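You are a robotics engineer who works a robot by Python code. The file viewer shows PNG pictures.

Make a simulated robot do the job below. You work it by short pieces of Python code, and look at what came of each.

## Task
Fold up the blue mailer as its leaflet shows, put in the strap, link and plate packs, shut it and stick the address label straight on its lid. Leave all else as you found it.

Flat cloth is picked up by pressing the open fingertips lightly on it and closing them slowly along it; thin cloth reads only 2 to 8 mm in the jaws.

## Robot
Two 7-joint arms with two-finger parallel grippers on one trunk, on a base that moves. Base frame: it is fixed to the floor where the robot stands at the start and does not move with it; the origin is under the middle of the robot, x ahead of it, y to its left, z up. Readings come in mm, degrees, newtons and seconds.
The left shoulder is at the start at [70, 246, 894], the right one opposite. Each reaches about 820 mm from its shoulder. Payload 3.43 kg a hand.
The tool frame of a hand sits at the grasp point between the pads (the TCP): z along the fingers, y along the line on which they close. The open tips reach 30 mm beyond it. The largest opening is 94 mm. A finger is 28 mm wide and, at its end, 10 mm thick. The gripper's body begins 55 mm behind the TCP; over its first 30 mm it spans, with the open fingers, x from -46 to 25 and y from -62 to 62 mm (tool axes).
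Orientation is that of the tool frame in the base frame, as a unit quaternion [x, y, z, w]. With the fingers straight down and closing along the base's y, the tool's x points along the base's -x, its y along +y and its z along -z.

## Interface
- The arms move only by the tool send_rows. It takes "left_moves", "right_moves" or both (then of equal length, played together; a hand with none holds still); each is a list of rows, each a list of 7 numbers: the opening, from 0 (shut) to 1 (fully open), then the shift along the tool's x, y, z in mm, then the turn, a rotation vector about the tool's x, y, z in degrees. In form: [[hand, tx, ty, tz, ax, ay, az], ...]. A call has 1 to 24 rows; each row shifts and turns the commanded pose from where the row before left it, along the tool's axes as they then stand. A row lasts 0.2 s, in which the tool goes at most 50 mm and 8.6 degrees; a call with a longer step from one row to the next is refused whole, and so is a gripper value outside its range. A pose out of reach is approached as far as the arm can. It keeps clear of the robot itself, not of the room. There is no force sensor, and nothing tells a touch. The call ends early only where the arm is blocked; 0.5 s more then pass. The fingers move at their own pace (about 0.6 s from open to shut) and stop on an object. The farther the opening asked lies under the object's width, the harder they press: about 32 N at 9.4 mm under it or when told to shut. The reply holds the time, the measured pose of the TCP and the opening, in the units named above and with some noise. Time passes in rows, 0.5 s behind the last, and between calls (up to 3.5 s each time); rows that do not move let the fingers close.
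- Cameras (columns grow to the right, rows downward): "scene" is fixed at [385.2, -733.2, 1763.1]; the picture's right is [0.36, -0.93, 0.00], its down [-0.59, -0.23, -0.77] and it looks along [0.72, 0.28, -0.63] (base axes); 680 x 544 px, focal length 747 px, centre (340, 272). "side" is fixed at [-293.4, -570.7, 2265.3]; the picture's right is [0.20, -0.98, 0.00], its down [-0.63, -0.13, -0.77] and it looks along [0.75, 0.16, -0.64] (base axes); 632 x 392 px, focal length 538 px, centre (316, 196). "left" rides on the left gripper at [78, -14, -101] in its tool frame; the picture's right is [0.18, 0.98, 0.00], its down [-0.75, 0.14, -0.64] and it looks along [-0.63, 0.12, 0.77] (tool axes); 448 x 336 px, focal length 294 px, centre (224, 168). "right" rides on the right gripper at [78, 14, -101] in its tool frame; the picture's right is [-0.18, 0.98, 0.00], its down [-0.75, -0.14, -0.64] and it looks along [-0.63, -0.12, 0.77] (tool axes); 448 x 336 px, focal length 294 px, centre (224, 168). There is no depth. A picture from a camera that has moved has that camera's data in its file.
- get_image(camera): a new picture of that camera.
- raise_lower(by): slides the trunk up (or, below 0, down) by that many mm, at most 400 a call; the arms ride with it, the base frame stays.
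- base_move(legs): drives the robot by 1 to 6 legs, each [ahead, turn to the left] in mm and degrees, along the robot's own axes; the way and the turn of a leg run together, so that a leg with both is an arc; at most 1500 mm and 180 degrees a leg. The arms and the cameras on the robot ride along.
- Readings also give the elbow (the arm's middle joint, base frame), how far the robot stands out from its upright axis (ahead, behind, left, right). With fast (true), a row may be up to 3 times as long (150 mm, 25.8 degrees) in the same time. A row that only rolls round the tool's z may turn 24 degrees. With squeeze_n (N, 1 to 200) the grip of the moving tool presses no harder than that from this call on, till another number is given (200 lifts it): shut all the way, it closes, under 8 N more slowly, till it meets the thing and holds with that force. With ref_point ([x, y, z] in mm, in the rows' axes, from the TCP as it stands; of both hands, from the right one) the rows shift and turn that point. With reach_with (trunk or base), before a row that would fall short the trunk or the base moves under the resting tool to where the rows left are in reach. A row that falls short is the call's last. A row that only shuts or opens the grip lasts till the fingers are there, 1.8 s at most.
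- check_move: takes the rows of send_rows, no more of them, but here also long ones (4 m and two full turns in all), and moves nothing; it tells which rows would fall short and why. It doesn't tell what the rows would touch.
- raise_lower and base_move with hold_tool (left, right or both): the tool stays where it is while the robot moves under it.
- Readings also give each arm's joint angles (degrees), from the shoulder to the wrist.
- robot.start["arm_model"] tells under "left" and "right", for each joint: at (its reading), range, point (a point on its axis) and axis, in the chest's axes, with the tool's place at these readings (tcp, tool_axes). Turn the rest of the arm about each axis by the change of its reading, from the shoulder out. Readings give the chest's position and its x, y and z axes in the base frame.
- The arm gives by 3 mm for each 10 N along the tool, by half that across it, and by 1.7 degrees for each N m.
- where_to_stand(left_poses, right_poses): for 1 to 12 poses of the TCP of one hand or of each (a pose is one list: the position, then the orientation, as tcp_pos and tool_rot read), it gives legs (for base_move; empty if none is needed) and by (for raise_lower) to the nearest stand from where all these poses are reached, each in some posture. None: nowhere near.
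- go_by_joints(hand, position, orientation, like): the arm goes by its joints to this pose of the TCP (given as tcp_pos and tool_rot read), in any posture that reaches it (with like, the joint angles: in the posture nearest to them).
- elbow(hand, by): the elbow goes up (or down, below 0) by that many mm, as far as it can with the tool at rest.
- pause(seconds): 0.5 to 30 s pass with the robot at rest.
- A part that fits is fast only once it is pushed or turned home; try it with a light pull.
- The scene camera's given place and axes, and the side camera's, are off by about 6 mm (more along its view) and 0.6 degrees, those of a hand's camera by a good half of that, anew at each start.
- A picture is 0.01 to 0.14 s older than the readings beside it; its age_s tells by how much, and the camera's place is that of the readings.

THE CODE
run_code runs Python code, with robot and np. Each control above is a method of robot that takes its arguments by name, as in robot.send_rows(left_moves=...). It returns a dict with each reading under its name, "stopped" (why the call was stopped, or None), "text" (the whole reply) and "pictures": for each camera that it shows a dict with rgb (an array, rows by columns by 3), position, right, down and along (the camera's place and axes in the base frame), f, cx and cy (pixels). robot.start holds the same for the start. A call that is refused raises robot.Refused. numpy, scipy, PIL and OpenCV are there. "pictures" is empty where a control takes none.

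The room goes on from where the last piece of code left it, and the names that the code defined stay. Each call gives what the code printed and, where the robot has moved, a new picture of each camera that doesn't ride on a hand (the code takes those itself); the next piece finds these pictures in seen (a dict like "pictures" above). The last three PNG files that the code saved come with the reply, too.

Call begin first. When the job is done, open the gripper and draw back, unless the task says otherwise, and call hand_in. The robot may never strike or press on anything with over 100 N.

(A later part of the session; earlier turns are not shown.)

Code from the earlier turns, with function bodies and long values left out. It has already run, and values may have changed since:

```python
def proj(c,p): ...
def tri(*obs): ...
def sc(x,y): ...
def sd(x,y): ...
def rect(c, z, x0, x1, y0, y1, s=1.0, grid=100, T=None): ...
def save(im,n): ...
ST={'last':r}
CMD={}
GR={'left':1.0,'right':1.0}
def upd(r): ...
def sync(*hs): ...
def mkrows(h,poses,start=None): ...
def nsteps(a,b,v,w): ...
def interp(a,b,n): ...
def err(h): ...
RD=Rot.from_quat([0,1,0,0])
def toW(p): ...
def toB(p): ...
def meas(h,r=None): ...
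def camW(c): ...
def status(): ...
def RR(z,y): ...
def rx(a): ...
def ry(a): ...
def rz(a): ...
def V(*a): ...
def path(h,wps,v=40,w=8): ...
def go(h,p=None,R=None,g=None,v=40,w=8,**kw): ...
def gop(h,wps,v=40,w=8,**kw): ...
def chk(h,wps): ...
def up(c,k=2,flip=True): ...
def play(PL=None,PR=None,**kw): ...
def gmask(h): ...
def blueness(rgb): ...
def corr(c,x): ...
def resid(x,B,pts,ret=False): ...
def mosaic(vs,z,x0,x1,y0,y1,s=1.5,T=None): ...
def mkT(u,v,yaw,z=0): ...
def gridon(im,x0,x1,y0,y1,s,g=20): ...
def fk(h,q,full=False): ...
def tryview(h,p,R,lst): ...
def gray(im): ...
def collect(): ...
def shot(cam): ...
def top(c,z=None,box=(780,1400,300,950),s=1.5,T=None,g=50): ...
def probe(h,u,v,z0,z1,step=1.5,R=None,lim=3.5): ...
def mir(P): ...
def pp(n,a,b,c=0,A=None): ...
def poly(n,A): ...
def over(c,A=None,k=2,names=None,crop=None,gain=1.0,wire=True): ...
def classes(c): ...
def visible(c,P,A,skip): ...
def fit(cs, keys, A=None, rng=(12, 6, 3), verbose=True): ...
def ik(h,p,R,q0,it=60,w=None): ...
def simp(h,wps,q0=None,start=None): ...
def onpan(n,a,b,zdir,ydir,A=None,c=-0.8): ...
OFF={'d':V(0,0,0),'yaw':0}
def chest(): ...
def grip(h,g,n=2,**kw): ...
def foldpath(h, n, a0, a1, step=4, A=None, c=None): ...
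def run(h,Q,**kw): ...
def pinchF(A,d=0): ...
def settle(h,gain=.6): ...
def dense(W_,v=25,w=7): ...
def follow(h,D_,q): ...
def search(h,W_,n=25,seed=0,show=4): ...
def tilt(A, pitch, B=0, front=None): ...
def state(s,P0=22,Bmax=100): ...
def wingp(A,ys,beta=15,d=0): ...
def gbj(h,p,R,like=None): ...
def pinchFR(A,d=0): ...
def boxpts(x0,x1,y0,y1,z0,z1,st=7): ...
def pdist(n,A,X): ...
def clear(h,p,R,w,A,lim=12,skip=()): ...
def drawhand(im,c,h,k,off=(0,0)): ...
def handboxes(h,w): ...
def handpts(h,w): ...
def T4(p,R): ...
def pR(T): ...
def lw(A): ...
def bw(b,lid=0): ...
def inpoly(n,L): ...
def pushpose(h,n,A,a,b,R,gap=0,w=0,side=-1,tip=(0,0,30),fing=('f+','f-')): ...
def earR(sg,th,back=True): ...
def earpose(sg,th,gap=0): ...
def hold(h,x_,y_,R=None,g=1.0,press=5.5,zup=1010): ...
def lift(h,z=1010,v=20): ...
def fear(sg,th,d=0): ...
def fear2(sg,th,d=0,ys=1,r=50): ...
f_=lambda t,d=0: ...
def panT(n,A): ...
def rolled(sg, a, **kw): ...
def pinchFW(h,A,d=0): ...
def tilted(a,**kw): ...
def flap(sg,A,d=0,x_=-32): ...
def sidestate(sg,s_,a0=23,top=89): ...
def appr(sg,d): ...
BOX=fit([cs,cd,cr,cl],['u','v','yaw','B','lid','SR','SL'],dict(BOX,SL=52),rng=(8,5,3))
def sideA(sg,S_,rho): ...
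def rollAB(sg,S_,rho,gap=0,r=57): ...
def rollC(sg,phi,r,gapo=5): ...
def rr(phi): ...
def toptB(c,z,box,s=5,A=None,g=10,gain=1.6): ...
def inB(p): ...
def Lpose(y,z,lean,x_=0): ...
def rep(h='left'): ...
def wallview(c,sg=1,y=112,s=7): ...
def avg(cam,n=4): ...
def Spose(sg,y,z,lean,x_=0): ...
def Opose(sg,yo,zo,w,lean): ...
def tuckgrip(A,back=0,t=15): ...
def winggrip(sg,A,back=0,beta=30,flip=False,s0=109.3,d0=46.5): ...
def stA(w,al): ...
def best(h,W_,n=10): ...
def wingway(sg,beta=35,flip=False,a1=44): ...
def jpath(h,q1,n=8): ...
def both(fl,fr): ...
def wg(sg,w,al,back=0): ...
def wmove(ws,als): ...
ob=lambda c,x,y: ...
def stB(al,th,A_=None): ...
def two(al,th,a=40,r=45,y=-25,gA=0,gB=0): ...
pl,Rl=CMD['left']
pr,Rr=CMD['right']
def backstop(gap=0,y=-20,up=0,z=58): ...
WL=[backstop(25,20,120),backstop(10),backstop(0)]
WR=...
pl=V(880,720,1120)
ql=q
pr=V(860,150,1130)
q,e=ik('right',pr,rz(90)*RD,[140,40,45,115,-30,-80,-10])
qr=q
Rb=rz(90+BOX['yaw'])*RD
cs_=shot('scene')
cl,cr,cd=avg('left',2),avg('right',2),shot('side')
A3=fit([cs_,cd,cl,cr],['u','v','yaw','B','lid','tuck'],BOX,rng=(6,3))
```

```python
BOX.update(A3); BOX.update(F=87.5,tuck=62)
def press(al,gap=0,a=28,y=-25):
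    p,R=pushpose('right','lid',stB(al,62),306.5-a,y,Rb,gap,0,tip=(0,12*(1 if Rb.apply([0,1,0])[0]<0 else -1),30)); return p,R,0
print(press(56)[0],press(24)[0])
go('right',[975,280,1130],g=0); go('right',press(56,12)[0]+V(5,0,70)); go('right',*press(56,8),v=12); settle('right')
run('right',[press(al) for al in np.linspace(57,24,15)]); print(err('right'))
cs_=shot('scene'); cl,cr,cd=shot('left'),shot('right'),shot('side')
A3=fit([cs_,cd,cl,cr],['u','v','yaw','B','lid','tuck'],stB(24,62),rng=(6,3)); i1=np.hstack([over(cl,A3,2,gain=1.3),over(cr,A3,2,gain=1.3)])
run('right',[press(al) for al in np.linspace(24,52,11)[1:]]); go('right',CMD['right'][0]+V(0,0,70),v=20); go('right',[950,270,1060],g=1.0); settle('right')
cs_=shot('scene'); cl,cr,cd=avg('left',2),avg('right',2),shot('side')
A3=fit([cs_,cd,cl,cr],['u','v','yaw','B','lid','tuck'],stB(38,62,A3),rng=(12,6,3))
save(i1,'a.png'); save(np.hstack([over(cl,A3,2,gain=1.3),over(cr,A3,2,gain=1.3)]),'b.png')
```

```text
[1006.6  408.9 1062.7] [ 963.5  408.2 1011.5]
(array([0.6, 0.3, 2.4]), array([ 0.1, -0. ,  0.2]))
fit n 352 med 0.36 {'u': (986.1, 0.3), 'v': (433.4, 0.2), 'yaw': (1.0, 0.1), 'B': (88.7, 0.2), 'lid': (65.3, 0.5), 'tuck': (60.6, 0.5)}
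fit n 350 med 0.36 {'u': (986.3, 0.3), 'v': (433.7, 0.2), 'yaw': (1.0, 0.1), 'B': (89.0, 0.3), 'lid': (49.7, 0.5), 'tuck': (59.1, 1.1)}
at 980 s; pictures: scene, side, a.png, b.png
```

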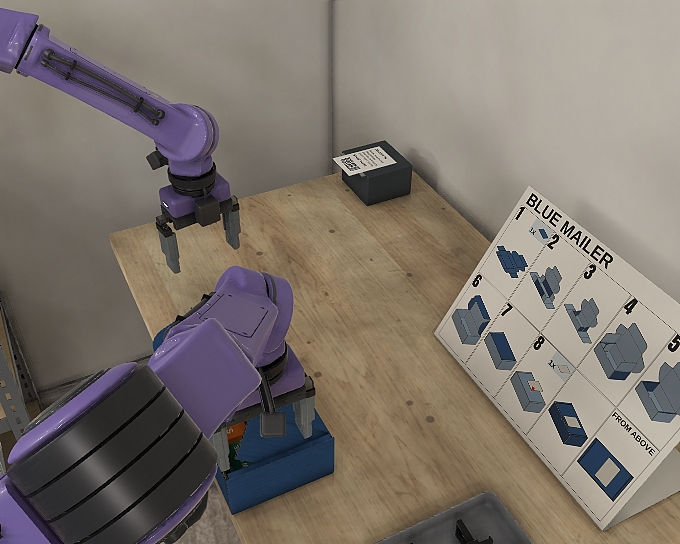

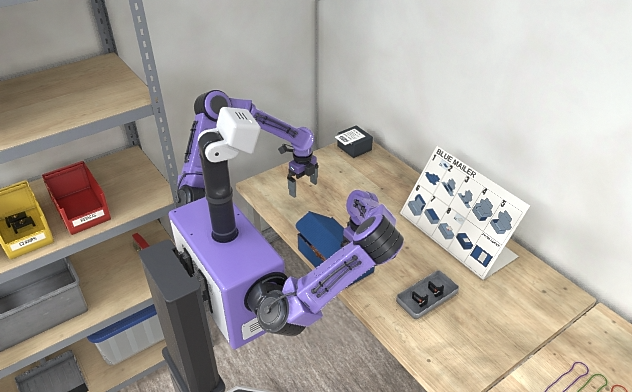

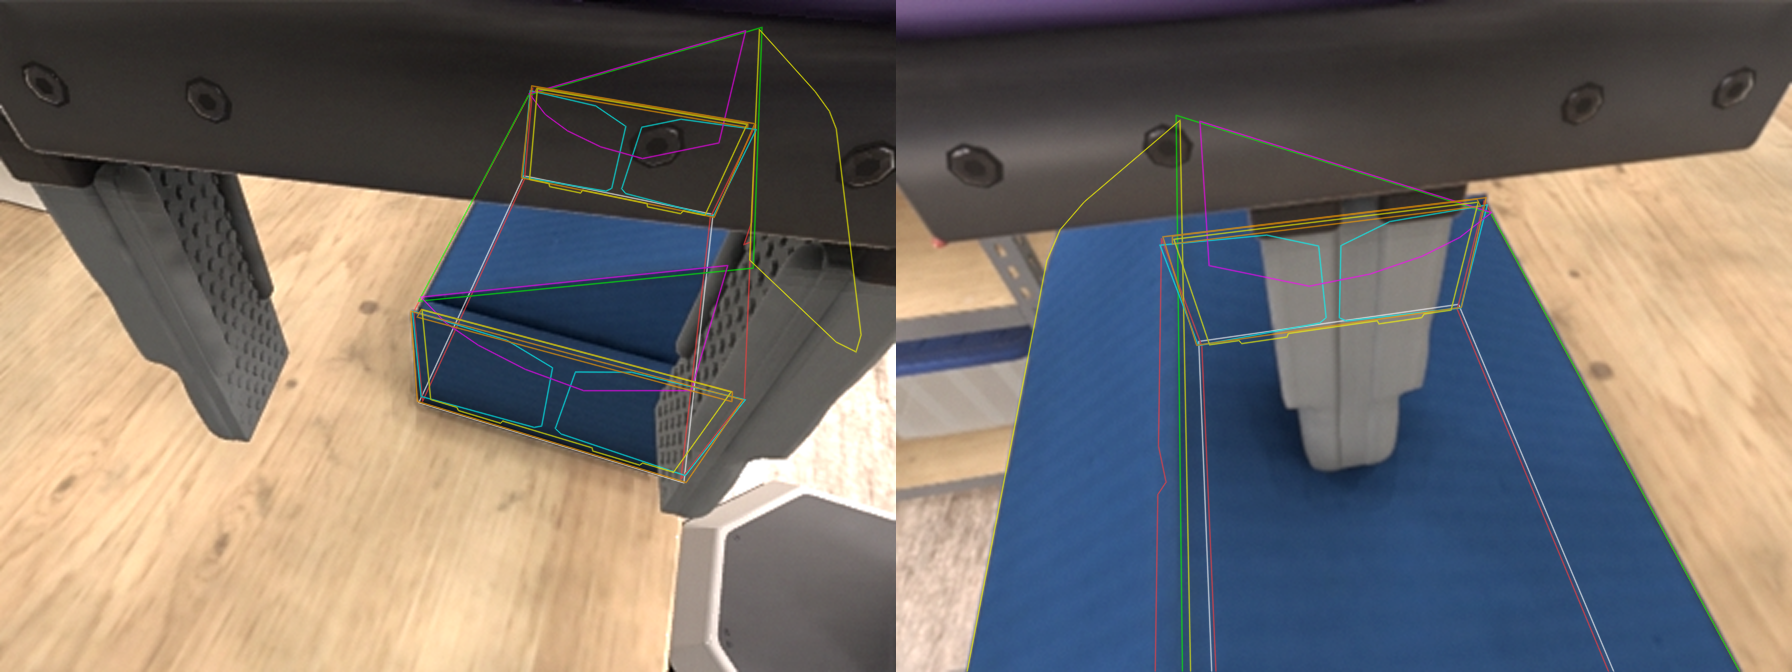

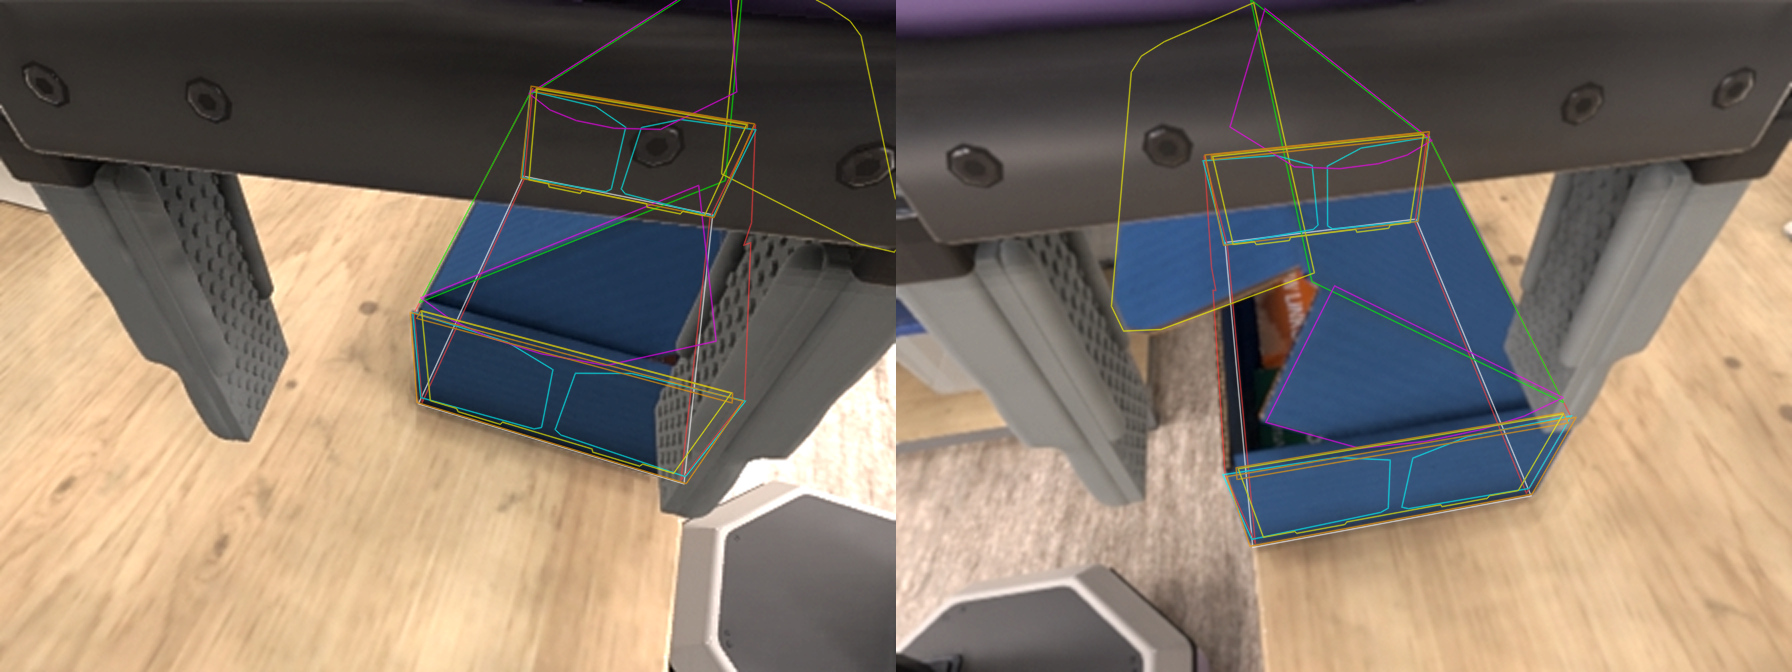

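```python
BOX.update(A3); BOX.update(tuck=60.5,B=89.3,lid=49.4)
alr=180-BOX['B']-BOX['lid']
WL=[(V(1080,600,1040),backstop()[1],0),backstop(25,0,70),backstop(10),backstop(0)]
print(clear('left',*WL[-1],0,BOX,25),chk('left',WL)['text'])
hp=lambda h,p,R,w:np.vstack([R.apply(x)+p for x in handpts(h,w).values()])
from scipy.spatial import cKDTree
T_=cKDTree(hp('left',*WL[-1],0))
for a_ in((alr,60.5),(35,80),(33,103),(23,105)):
    p,R,g=two(*a_,r=42); print(a_,round(T_.query(hp('right',p,R,g*94))[0].min()),clear('right',p,R,g*94,stB(*a_),15,skip=('lid','tuck')))
gop('left',WL[:2],v=25,w=7); go('left',*WL[2],v=12); settle('left'); go('left',*backstop(3),v=3); settle('left')
p,R,g=two(alr,60.5,r=42,gA=6,gB=6)
WR=[(V(945,300,1110),R,g),(p+V(0,0,45),R),(p,R)]+[two(*a_,r=42) for a_ in((alr,60.5),(35,80),(33,103),(23,105))]
print(chk('right',WR)['text']); simp('right',WR)
gop('right',WR[:2],v=25); go('right',p,v=10); settle('right')
cs_=shot('scene'); cl,cr,cd=shot('left'),shot('right'),shot('side')
save(np.hstack([over(cl,None,2,gain=1.3),over(cr,None,2,gain=1.3)]),'a.png'); status()
```

```text
{'f+:B': 1, 'f+:lid': 7, 'f-:B': 1, 'f-:lid': 5, 'body:B': 18, 'body:lid': 18} every row is in reach
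(41.300000000000004, 60.5) 61 {}
(35, 80) 66 {}
(33, 103) 72 {}
(23, 105) 85 {'f+:F': 12}
every row is in reach
[945, 300, 1110] q [133, 14, 52, 95, -12, -88, -11] e 0.0 elb [792, 43, 1405]
[953, 408, 1091] q [125, -5, 56, 76, -8, -89, -7] e 0.0 elb [813, 138, 1375]
[953, 408, 1046] q [121, -6, 54, 77, -13, -83, -8] e 0.0 elb [823, 142, 1356]
[952, 408, 1041] q [121, -6, 53, 78, -14, -82, -9] e 0.0 elb [824, 143, 1354]
[939, 408, 1022] q [131, -8, 50, 93, -32, -60, -2] e 0.0 elb [797, 153, 1393]
[937, 408, 1011] q [141, -16, 46, 102, -47, -43, 10] e 0.0 elb [759, 190, 1420]
[925, 408, 988] q [143, -23, 46, 109, -72, -40, 38] e 0.0 elb [741, 221, 1418]
left [1089.7  434.3  930.4] w 0.1 err [ 0.5  0.1 -1.5] [-0.4  0.1 -0. ] q [101, 10, 24, 53, 38, -79, 10] elb [ 861.4  617.3 1251.7]
right [ 952.4  407.9 1046.9] w 77.9 err [-0.2 -0.2  0.7] [-0.3 -0.2 -0. ] q [122, -6, 54, 78, -13, -83, -8] elb [ 818.4  142.2 1357.5]
base [500.7 335.2] -0.4 chest [ 500.8  335.9 1224.6] t 993.2
at 993 s; pictures: scene, side, a.png
```

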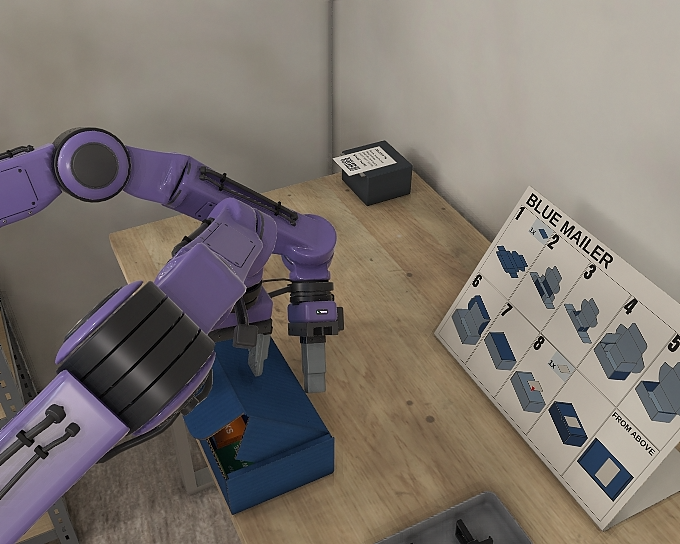

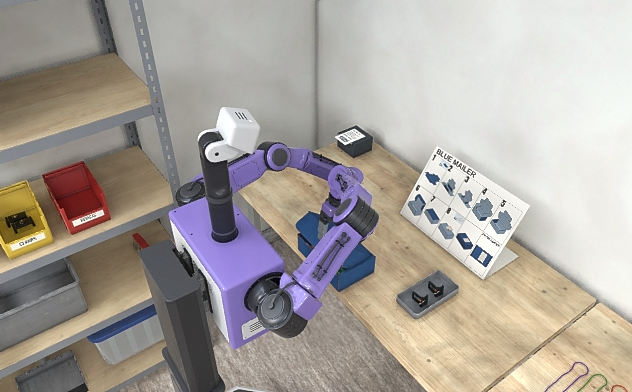

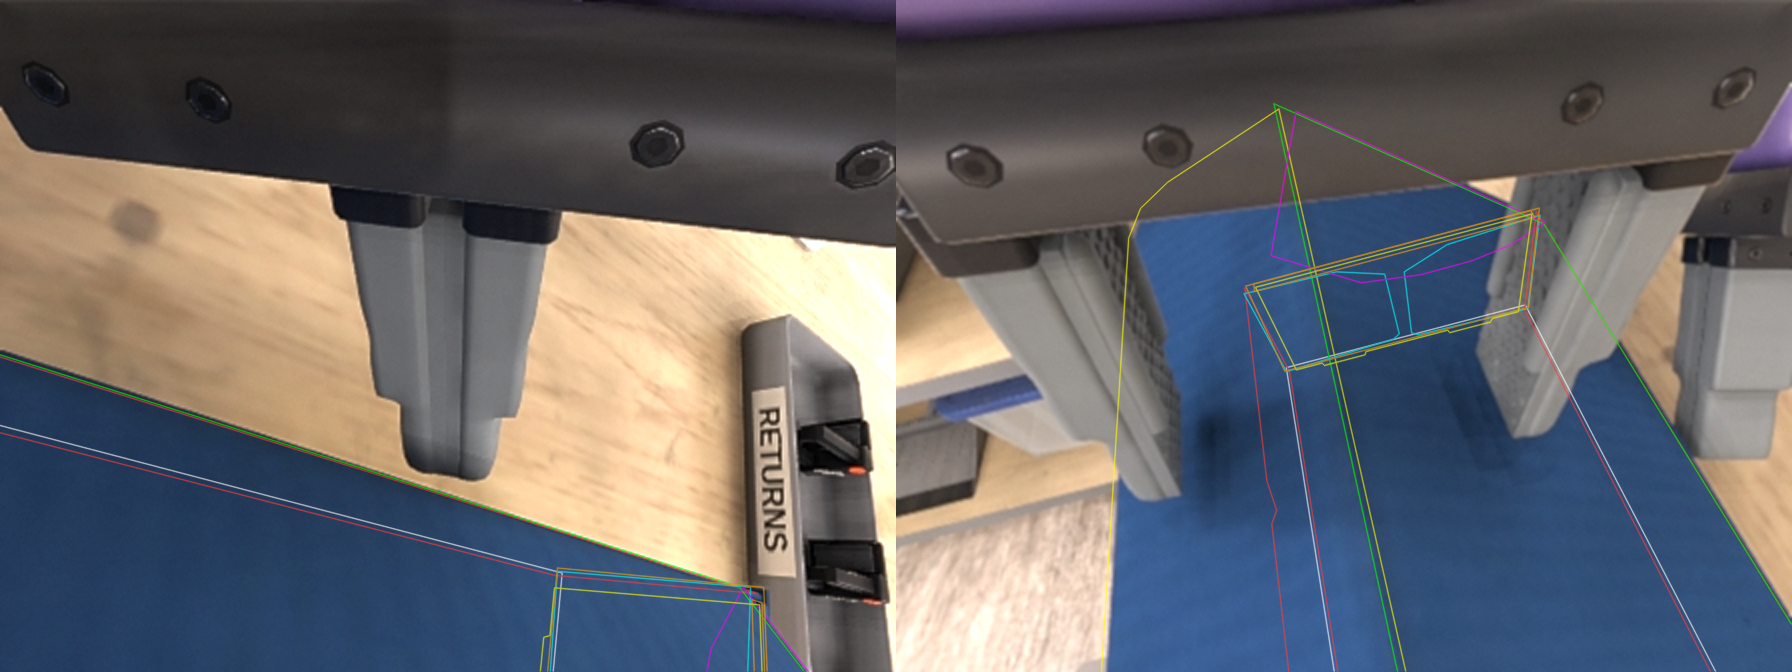

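```python
r=upd(robot.elbow(hand='right',by=-50)); print(r['stopped'])
ims=[]
for gp in(0,-3,-6):
    go('left',*backstop(gp),v=2); c=shot('left'); ims.append(over(c,None,3,gain=1.3,crop=(130,190,330,290))); p,R=meas('left'); print(gp,inB(p+R.apply([14,0,30])),err('left')[0])
save(np.hstack(ims),'a.png')
cs_=shot('scene'); cl,cr,cd=shot('left'),shot('right'),shot('side')
A3=fit([cs_,cd,cl,cr],['u','yaw','B','lid','tuck'],BOX,rng=(6,3)); save(over(cs_,A3,4,crop=(160,270,370,530),gain=1.3),'b.png'); status()
```

```text
None
0 [ 79.4 -16.9  58.8] [ 0.6  0.8 -0.5]
-3 [ 75.3 -17.3  59.1] [-0.3  0.4 -0.2]
-6 [ 72.9 -17.8  58.5] [ 0.2  0.1 -0.9]
fit n 262 med 0.31 {'u': (984.4, 0.4), 'yaw': (0.7, 0.1), 'B': (89.7, 0.3), 'lid': (48.5, 0.5), 'tuck': (62.5, 0.4)}
left [1080.5  434.   931.1] w 0.1 err [ 0.2  0.1 -0.9] [-0.3  0.1  0.1] q [103, 10, 23, 57, 37, -77, 8] elb [ 858.4  621.  1259.1]
right [ 952.7  407.9 1046.7] w 77.9 err [ 0.2 -0.1  0.5] [-0.3 -0.2 -0. ] q [109, 1, 69, 78, -28, -95, 5] elb [ 846.9  112.9 1306.3]
base [500.7 335.2] -0.4 chest [ 501.   336.  1224.3] t 996.5
at 996 s; pictures: scene, side, a.png, b.png
```

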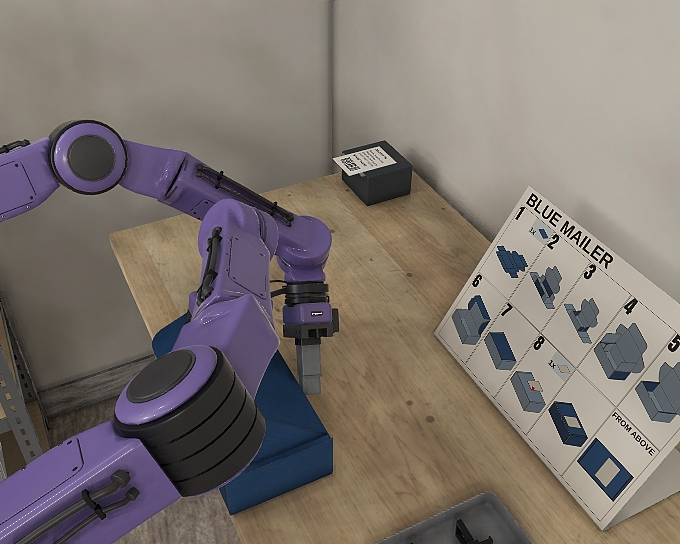

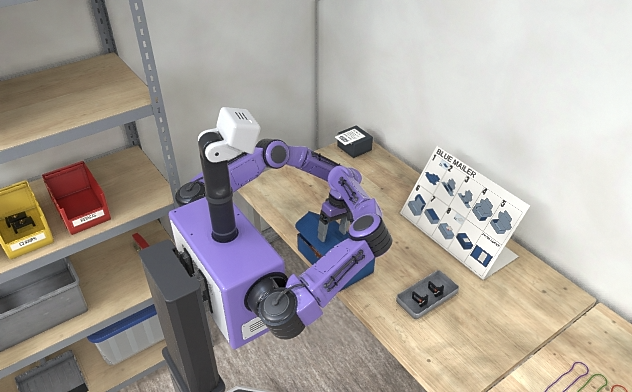

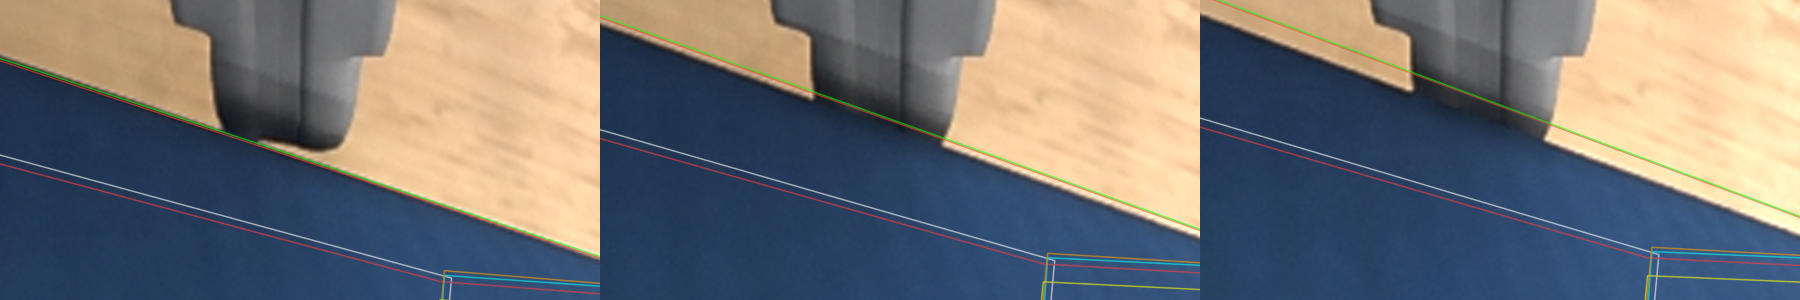

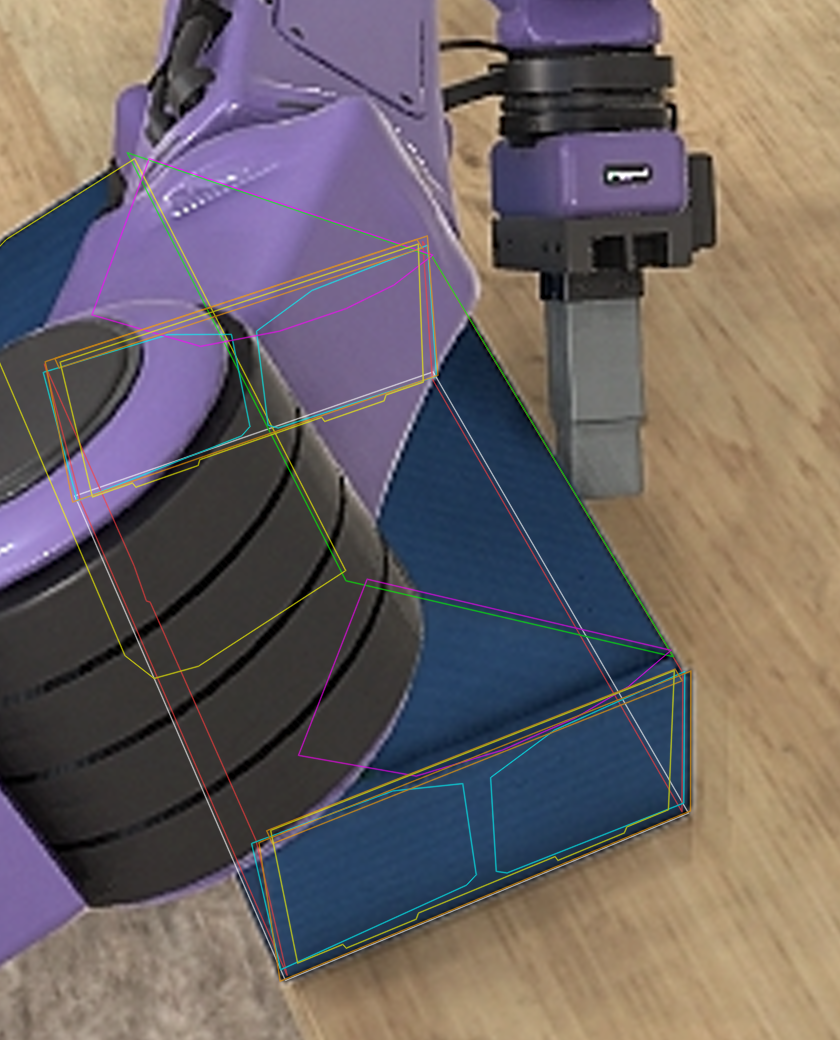

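```python
BOX.update(u=983.8,yaw=.7,B=89.7,lid=48.5,tuck=62)
def tw(al,th,sq=2,**k):
    p,R,g=two(al,th,r=42,**k); return p,R,g-sq/94
go('right',*tw(41.5,62,0),v=3)
Q=[]
for al,th in((39.5,73),(38,83),(36.5,92),(35.5,99)):
    Q=path('right',[tw(al,th)],4,2.5); run('right',Q); print(al,th,ST['last']['right_grip_width'],round(two(al,th,r=42)[2]*94,1),err('right'))
cs_=shot('scene'); cl,cr,cd=shot('left'),shot('right'),shot('side')
A3=fit([cs_,cd,cl,cr],['u','B','lid','tuck'],stB(35.5,99),rng=(6,3)); print(err('left'))
save(np.hstack([over(cr,A3,2,gain=1.5),over(cr,A3,2,gain=1.5,wire=False)]),'a.png'); save(np.hstack([over(cd,A3,8,crop=(280,195,390,305),gain=1.3,wire=w_) for w_ in(1,0)]),'b.png')
```

```text
39.5 73 66.0 67.6 (array([-1.3,  0.3,  1.5]), array([-0. , -0.1, -0.2]))
38 83 61.6 63.3 (array([-0.6,  0.2,  0.8]), array([ 0.3,  0.2, -0.1]))
36.5 92 57.5 59.0 (array([-2.3,  0.2,  2.5]), array([-0.1,  0.2,  0.2]))
35.5 99 53.5 55.4 (array([-1. ,  0.3, -1.1]), array([-0. ,  0.3,  0. ]))
fit n 293 med 0.3 {'u': (984.0, 0.3), 'B': (89.4, 0.2), 'lid': (52.5, 0.6), 'tuck': (94.9, 0.4)}
(array([-0.2,  0.9, -0.1]), array([-0.3, -0.1,  0.1]))
at 1003 s; pictures: scene, side, a.png, b.png
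```

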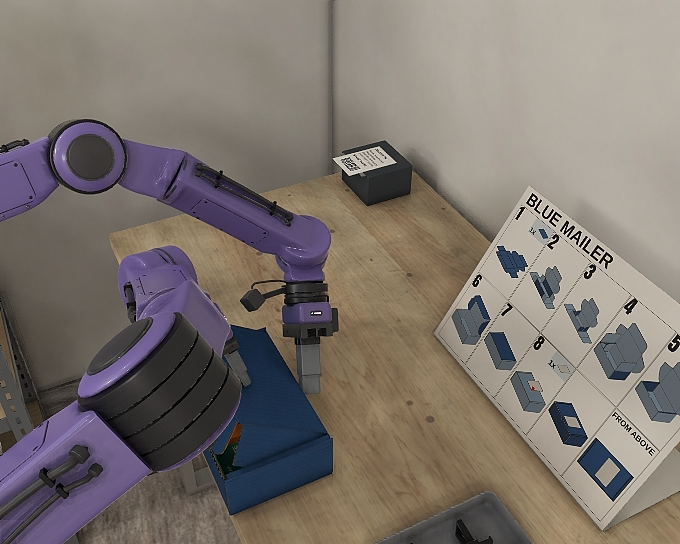

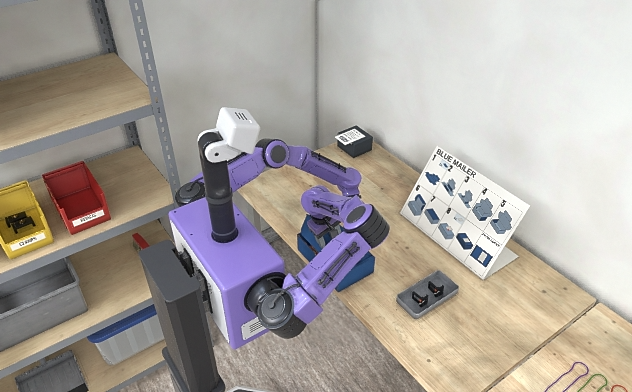

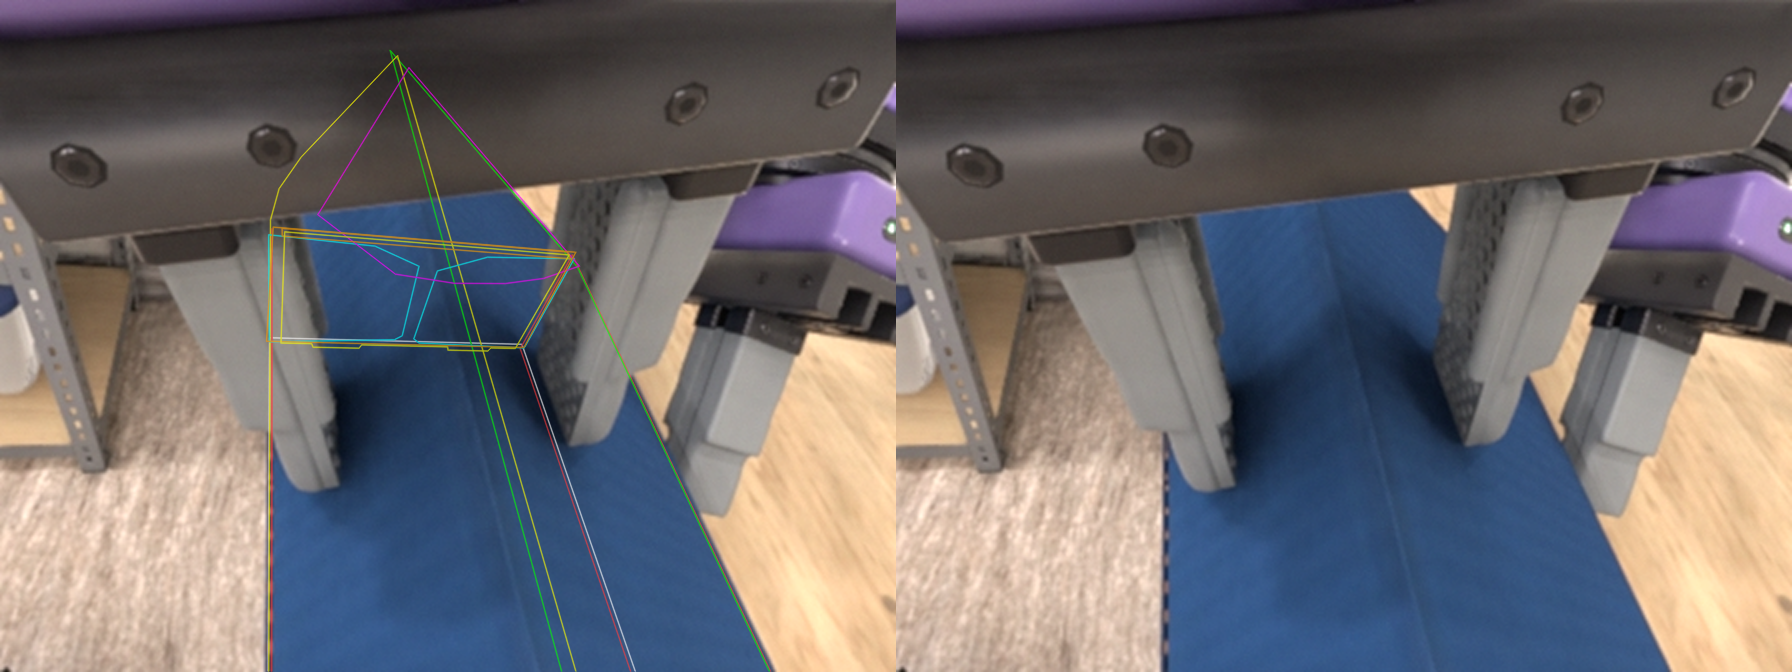

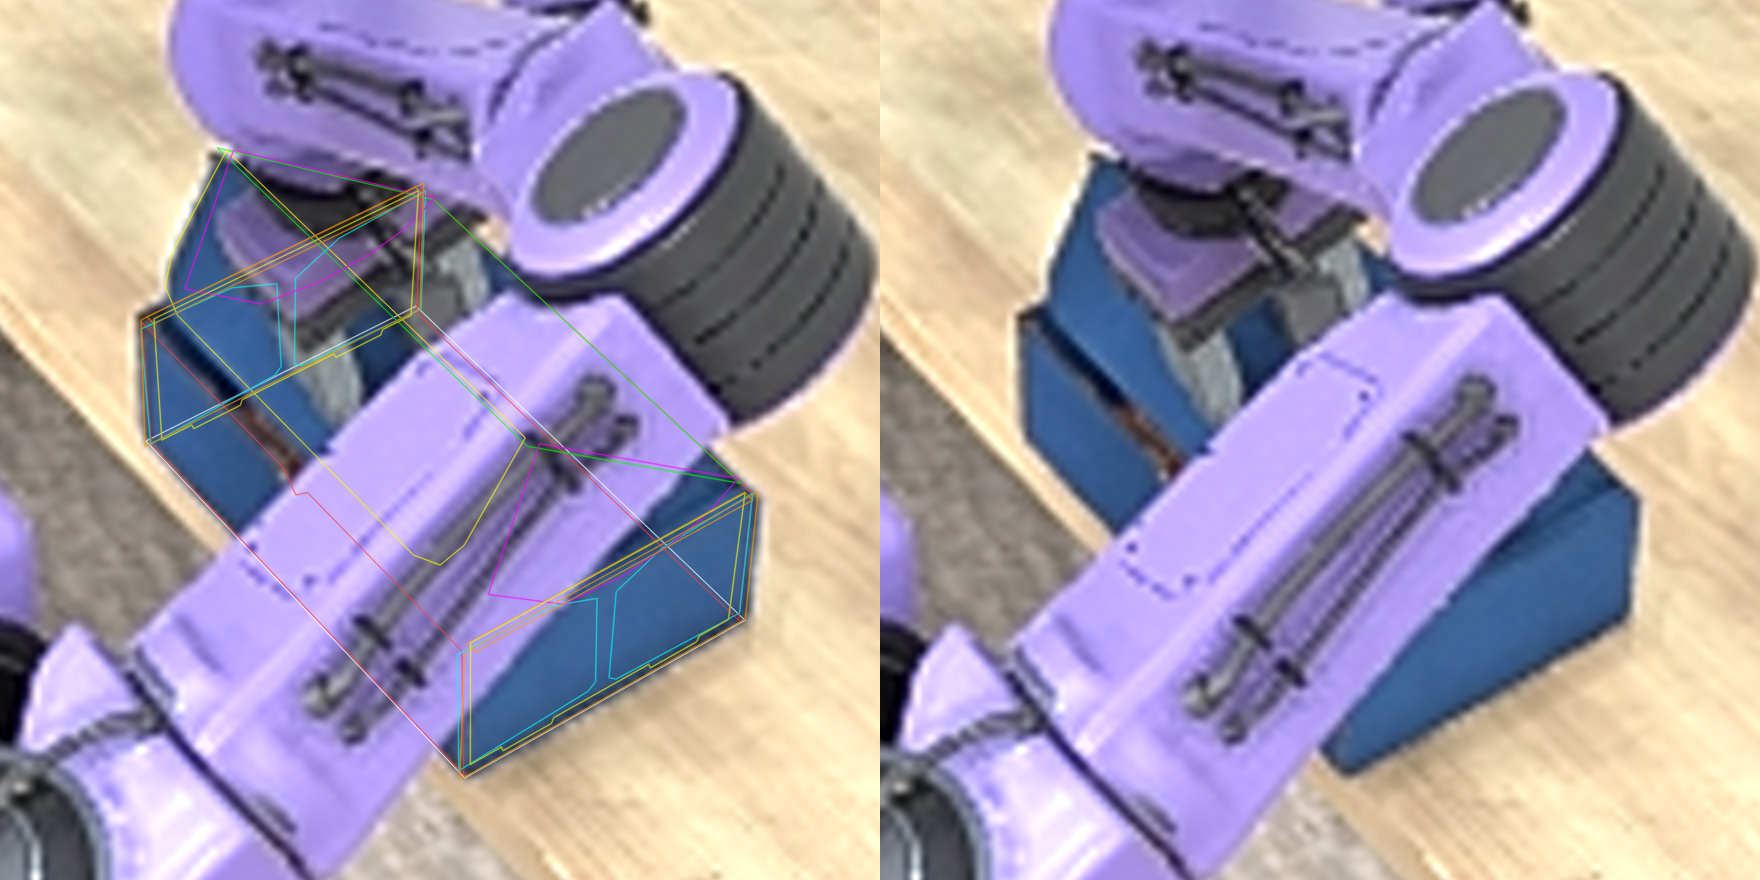

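```python
for al,th in((34,106),(31.5,106)):
    run('right',path('right',[tw(al,th)],3,2)); print(al,th,ST['last']['right_grip_width'],round(two(al,th,r=42)[2]*94,1),err('right'))
cs_=shot('scene'); cl,cr,cd=shot('left'),avg('right',2),shot('side')
A3=fit([cs_,cd,cl,cr],['u','B','lid','tuck'],stB(33,103),rng=(4,3)); print(err('left'),inB(cr['position']),inB(pp('tuck',379.5,0,-2.8,A3)))
save(np.hstack([over(cr,A3,2,gain=1.5),over(cr,A3,2,gain=1.5,wire=False)]),'a.png'); save(np.hstack([over(cd,A3,8,crop=(280,195,390,305),gain=1.3,wire=w_) for w_ in(1,0)]),'b.png')
save(toptB(cr,79,(-100,-50,-110,20),8,gain=1.6),'c.png')
```

```text
34 106 49.8 51.6 (array([-3. , -0.6,  0.9]), array([0.2, 0.2, 0. ]))
31.5 106 49.8 51.6 (array([-1.9,  0.2,  0.6]), array([ 0.1,  0.1, -0. ]))
fit n 295 med 0.3 {'u': (984.0, 0.2), 'B': (89.5, 0.2), 'lid': (56.4, 0.4), 'tuck': (97.4, 7.8)}
(array([-0.2,  0.9, -0.2]), array([-0.4,  0. ,  0.2])) [-103.3 -101.   240.4] [-81.6  -0.   97.7]
at 1005 s; pictures: scene, side, a.png, b.png, c.png
```

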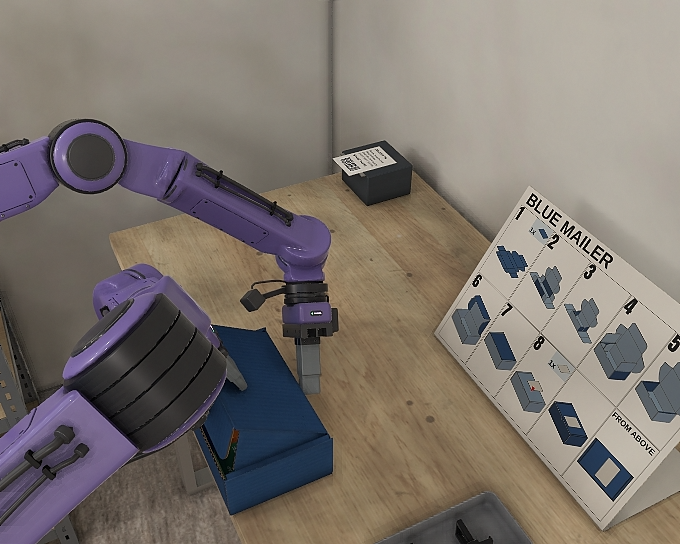

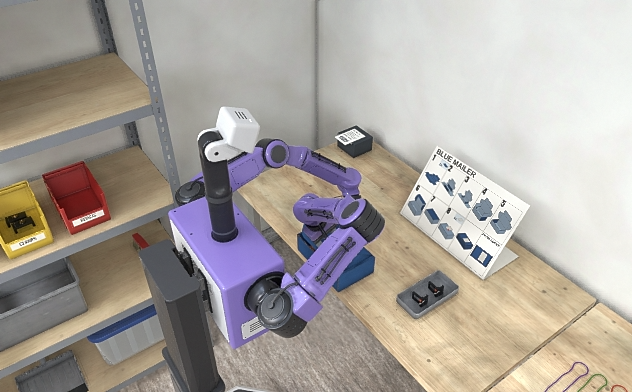

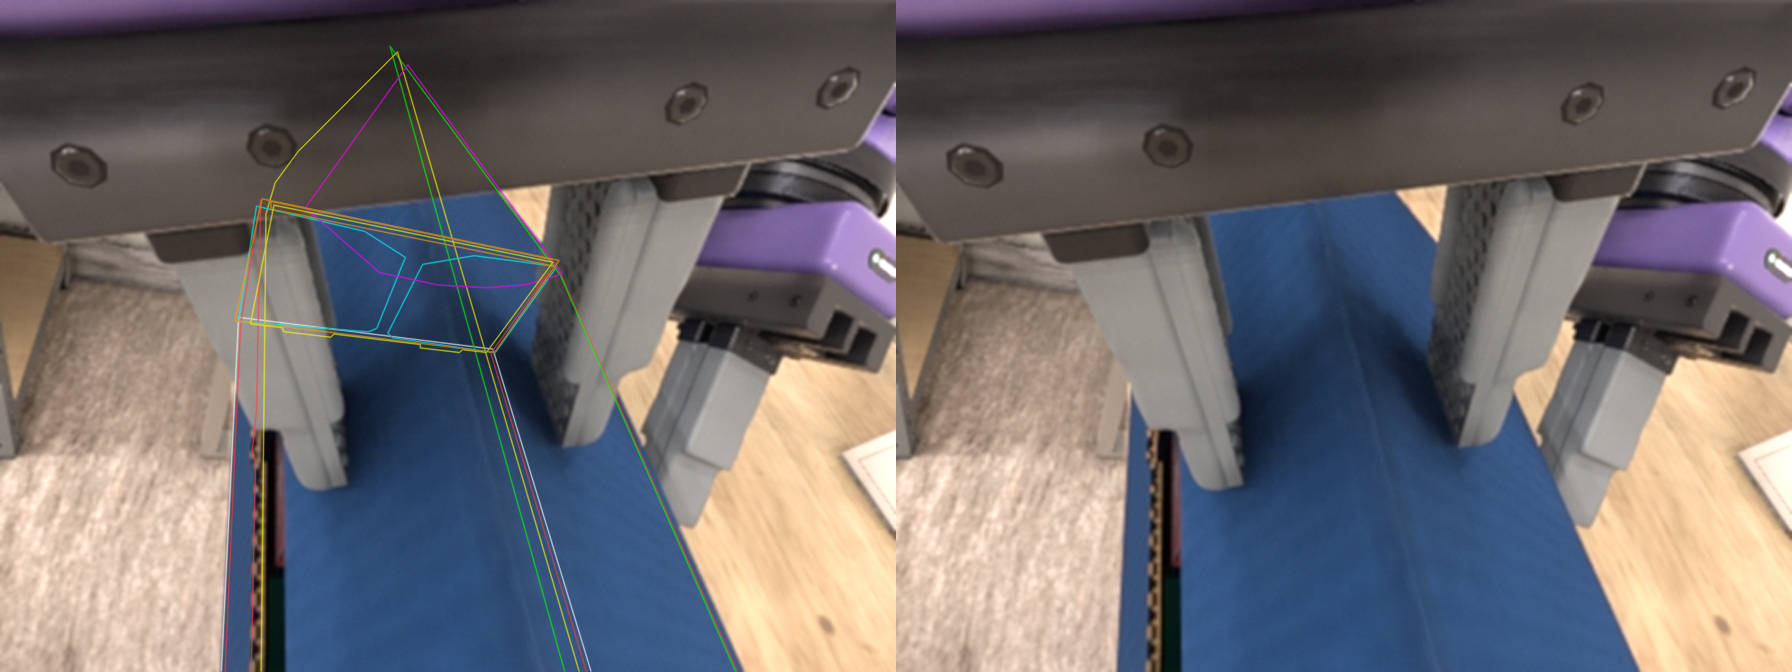

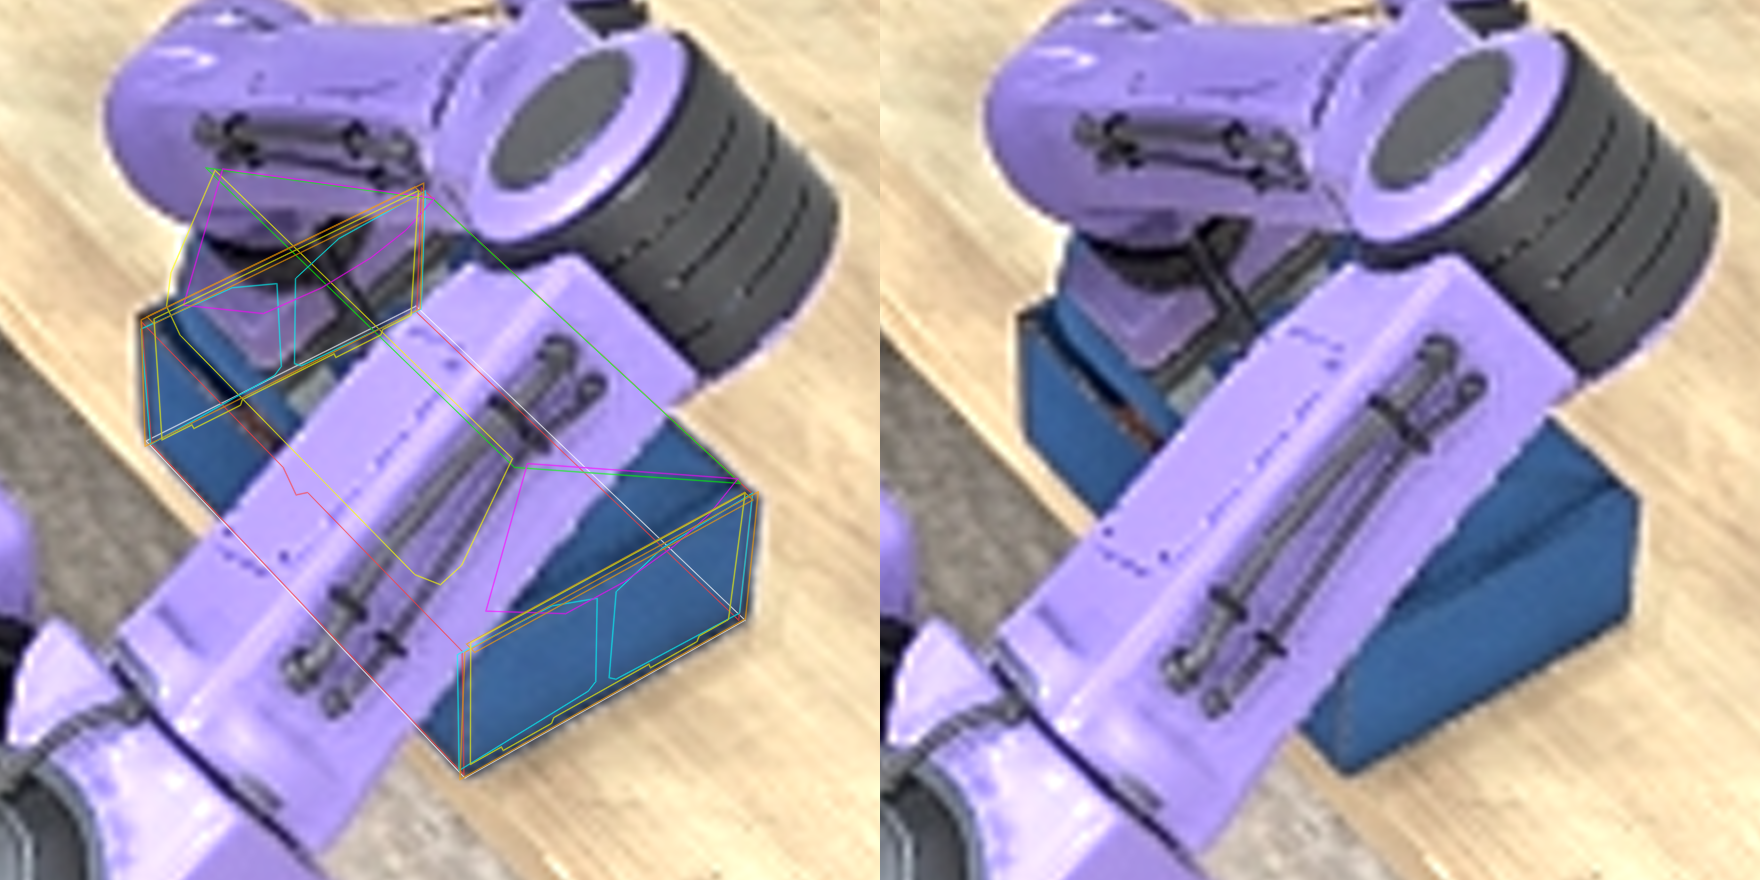

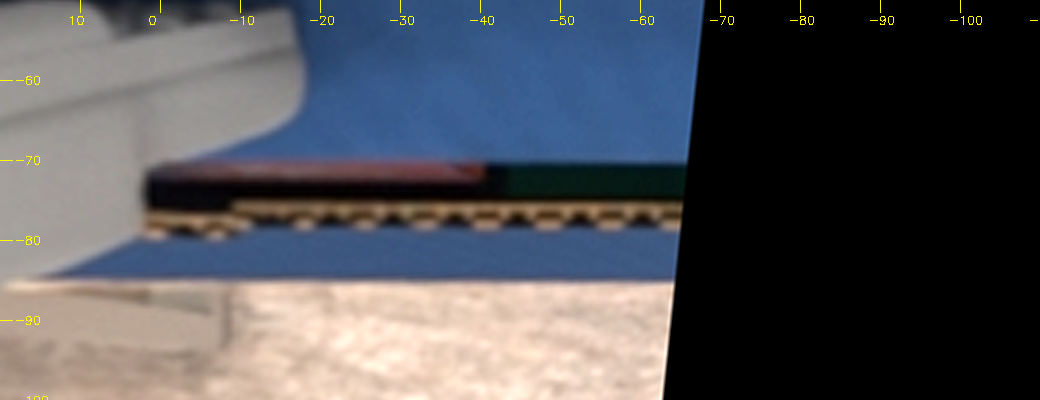

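```python
g0=GR['right']
def tw2(al,dx=1.5):
    p,R,g=tw(al,106); return p+V(dx,0,0),R,g0
ims=[]
for als in((31,30,29),(28,27,26,25),(24,23,22,21)):
    run('right',[tw2(al) for al in als]); cr=shot('right'); ims.append(toptB(cr,79,(-90,-55,-80,20),8,gain=1.6)); print(als[-1],ST['last']['right_grip_width'],err('right'))
save(np.vstack(ims),'c.png'); cs_=shot('scene'); save(over(cs_,None,4,crop=(160,300,370,530),gain=1.4,wire=False),'b.png'); status()
```

```text
29 50.0 (array([-1.1,  0.5,  0.5]), array([ 0.1,  0.1, -0. ]))
25 50.0 (array([-0.5,  0.8,  0.4]), array([ 0. ,  0.2, -0.1]))
21 50.2 (array([-1.4,  0.2, -1.7]), array([-0.1, -0.2, -0.1]))
left [1080.1  435.2  931.8] w 0.1 err [-0.2  1.2 -0.2] [-0.4 -0.1  0. ] q [103, 10, 23, 57, 37, -77, 8] elb [ 860.2  623.  1261.2]
right [919.9 408.1 980.9] w 50.2 err [-1.4  0.2 -1.7] [-0.1 -0.2 -0.1] q [124, -10, 54, 110, -86, -66, 51] elb [ 813.4  158.9 1367.9]
base [500.7 335.2] -0.4 chest [ 501.5  335.4 1224.7] t 1008.0
at 1008 s; pictures: scene, side, c.png, b.png
```

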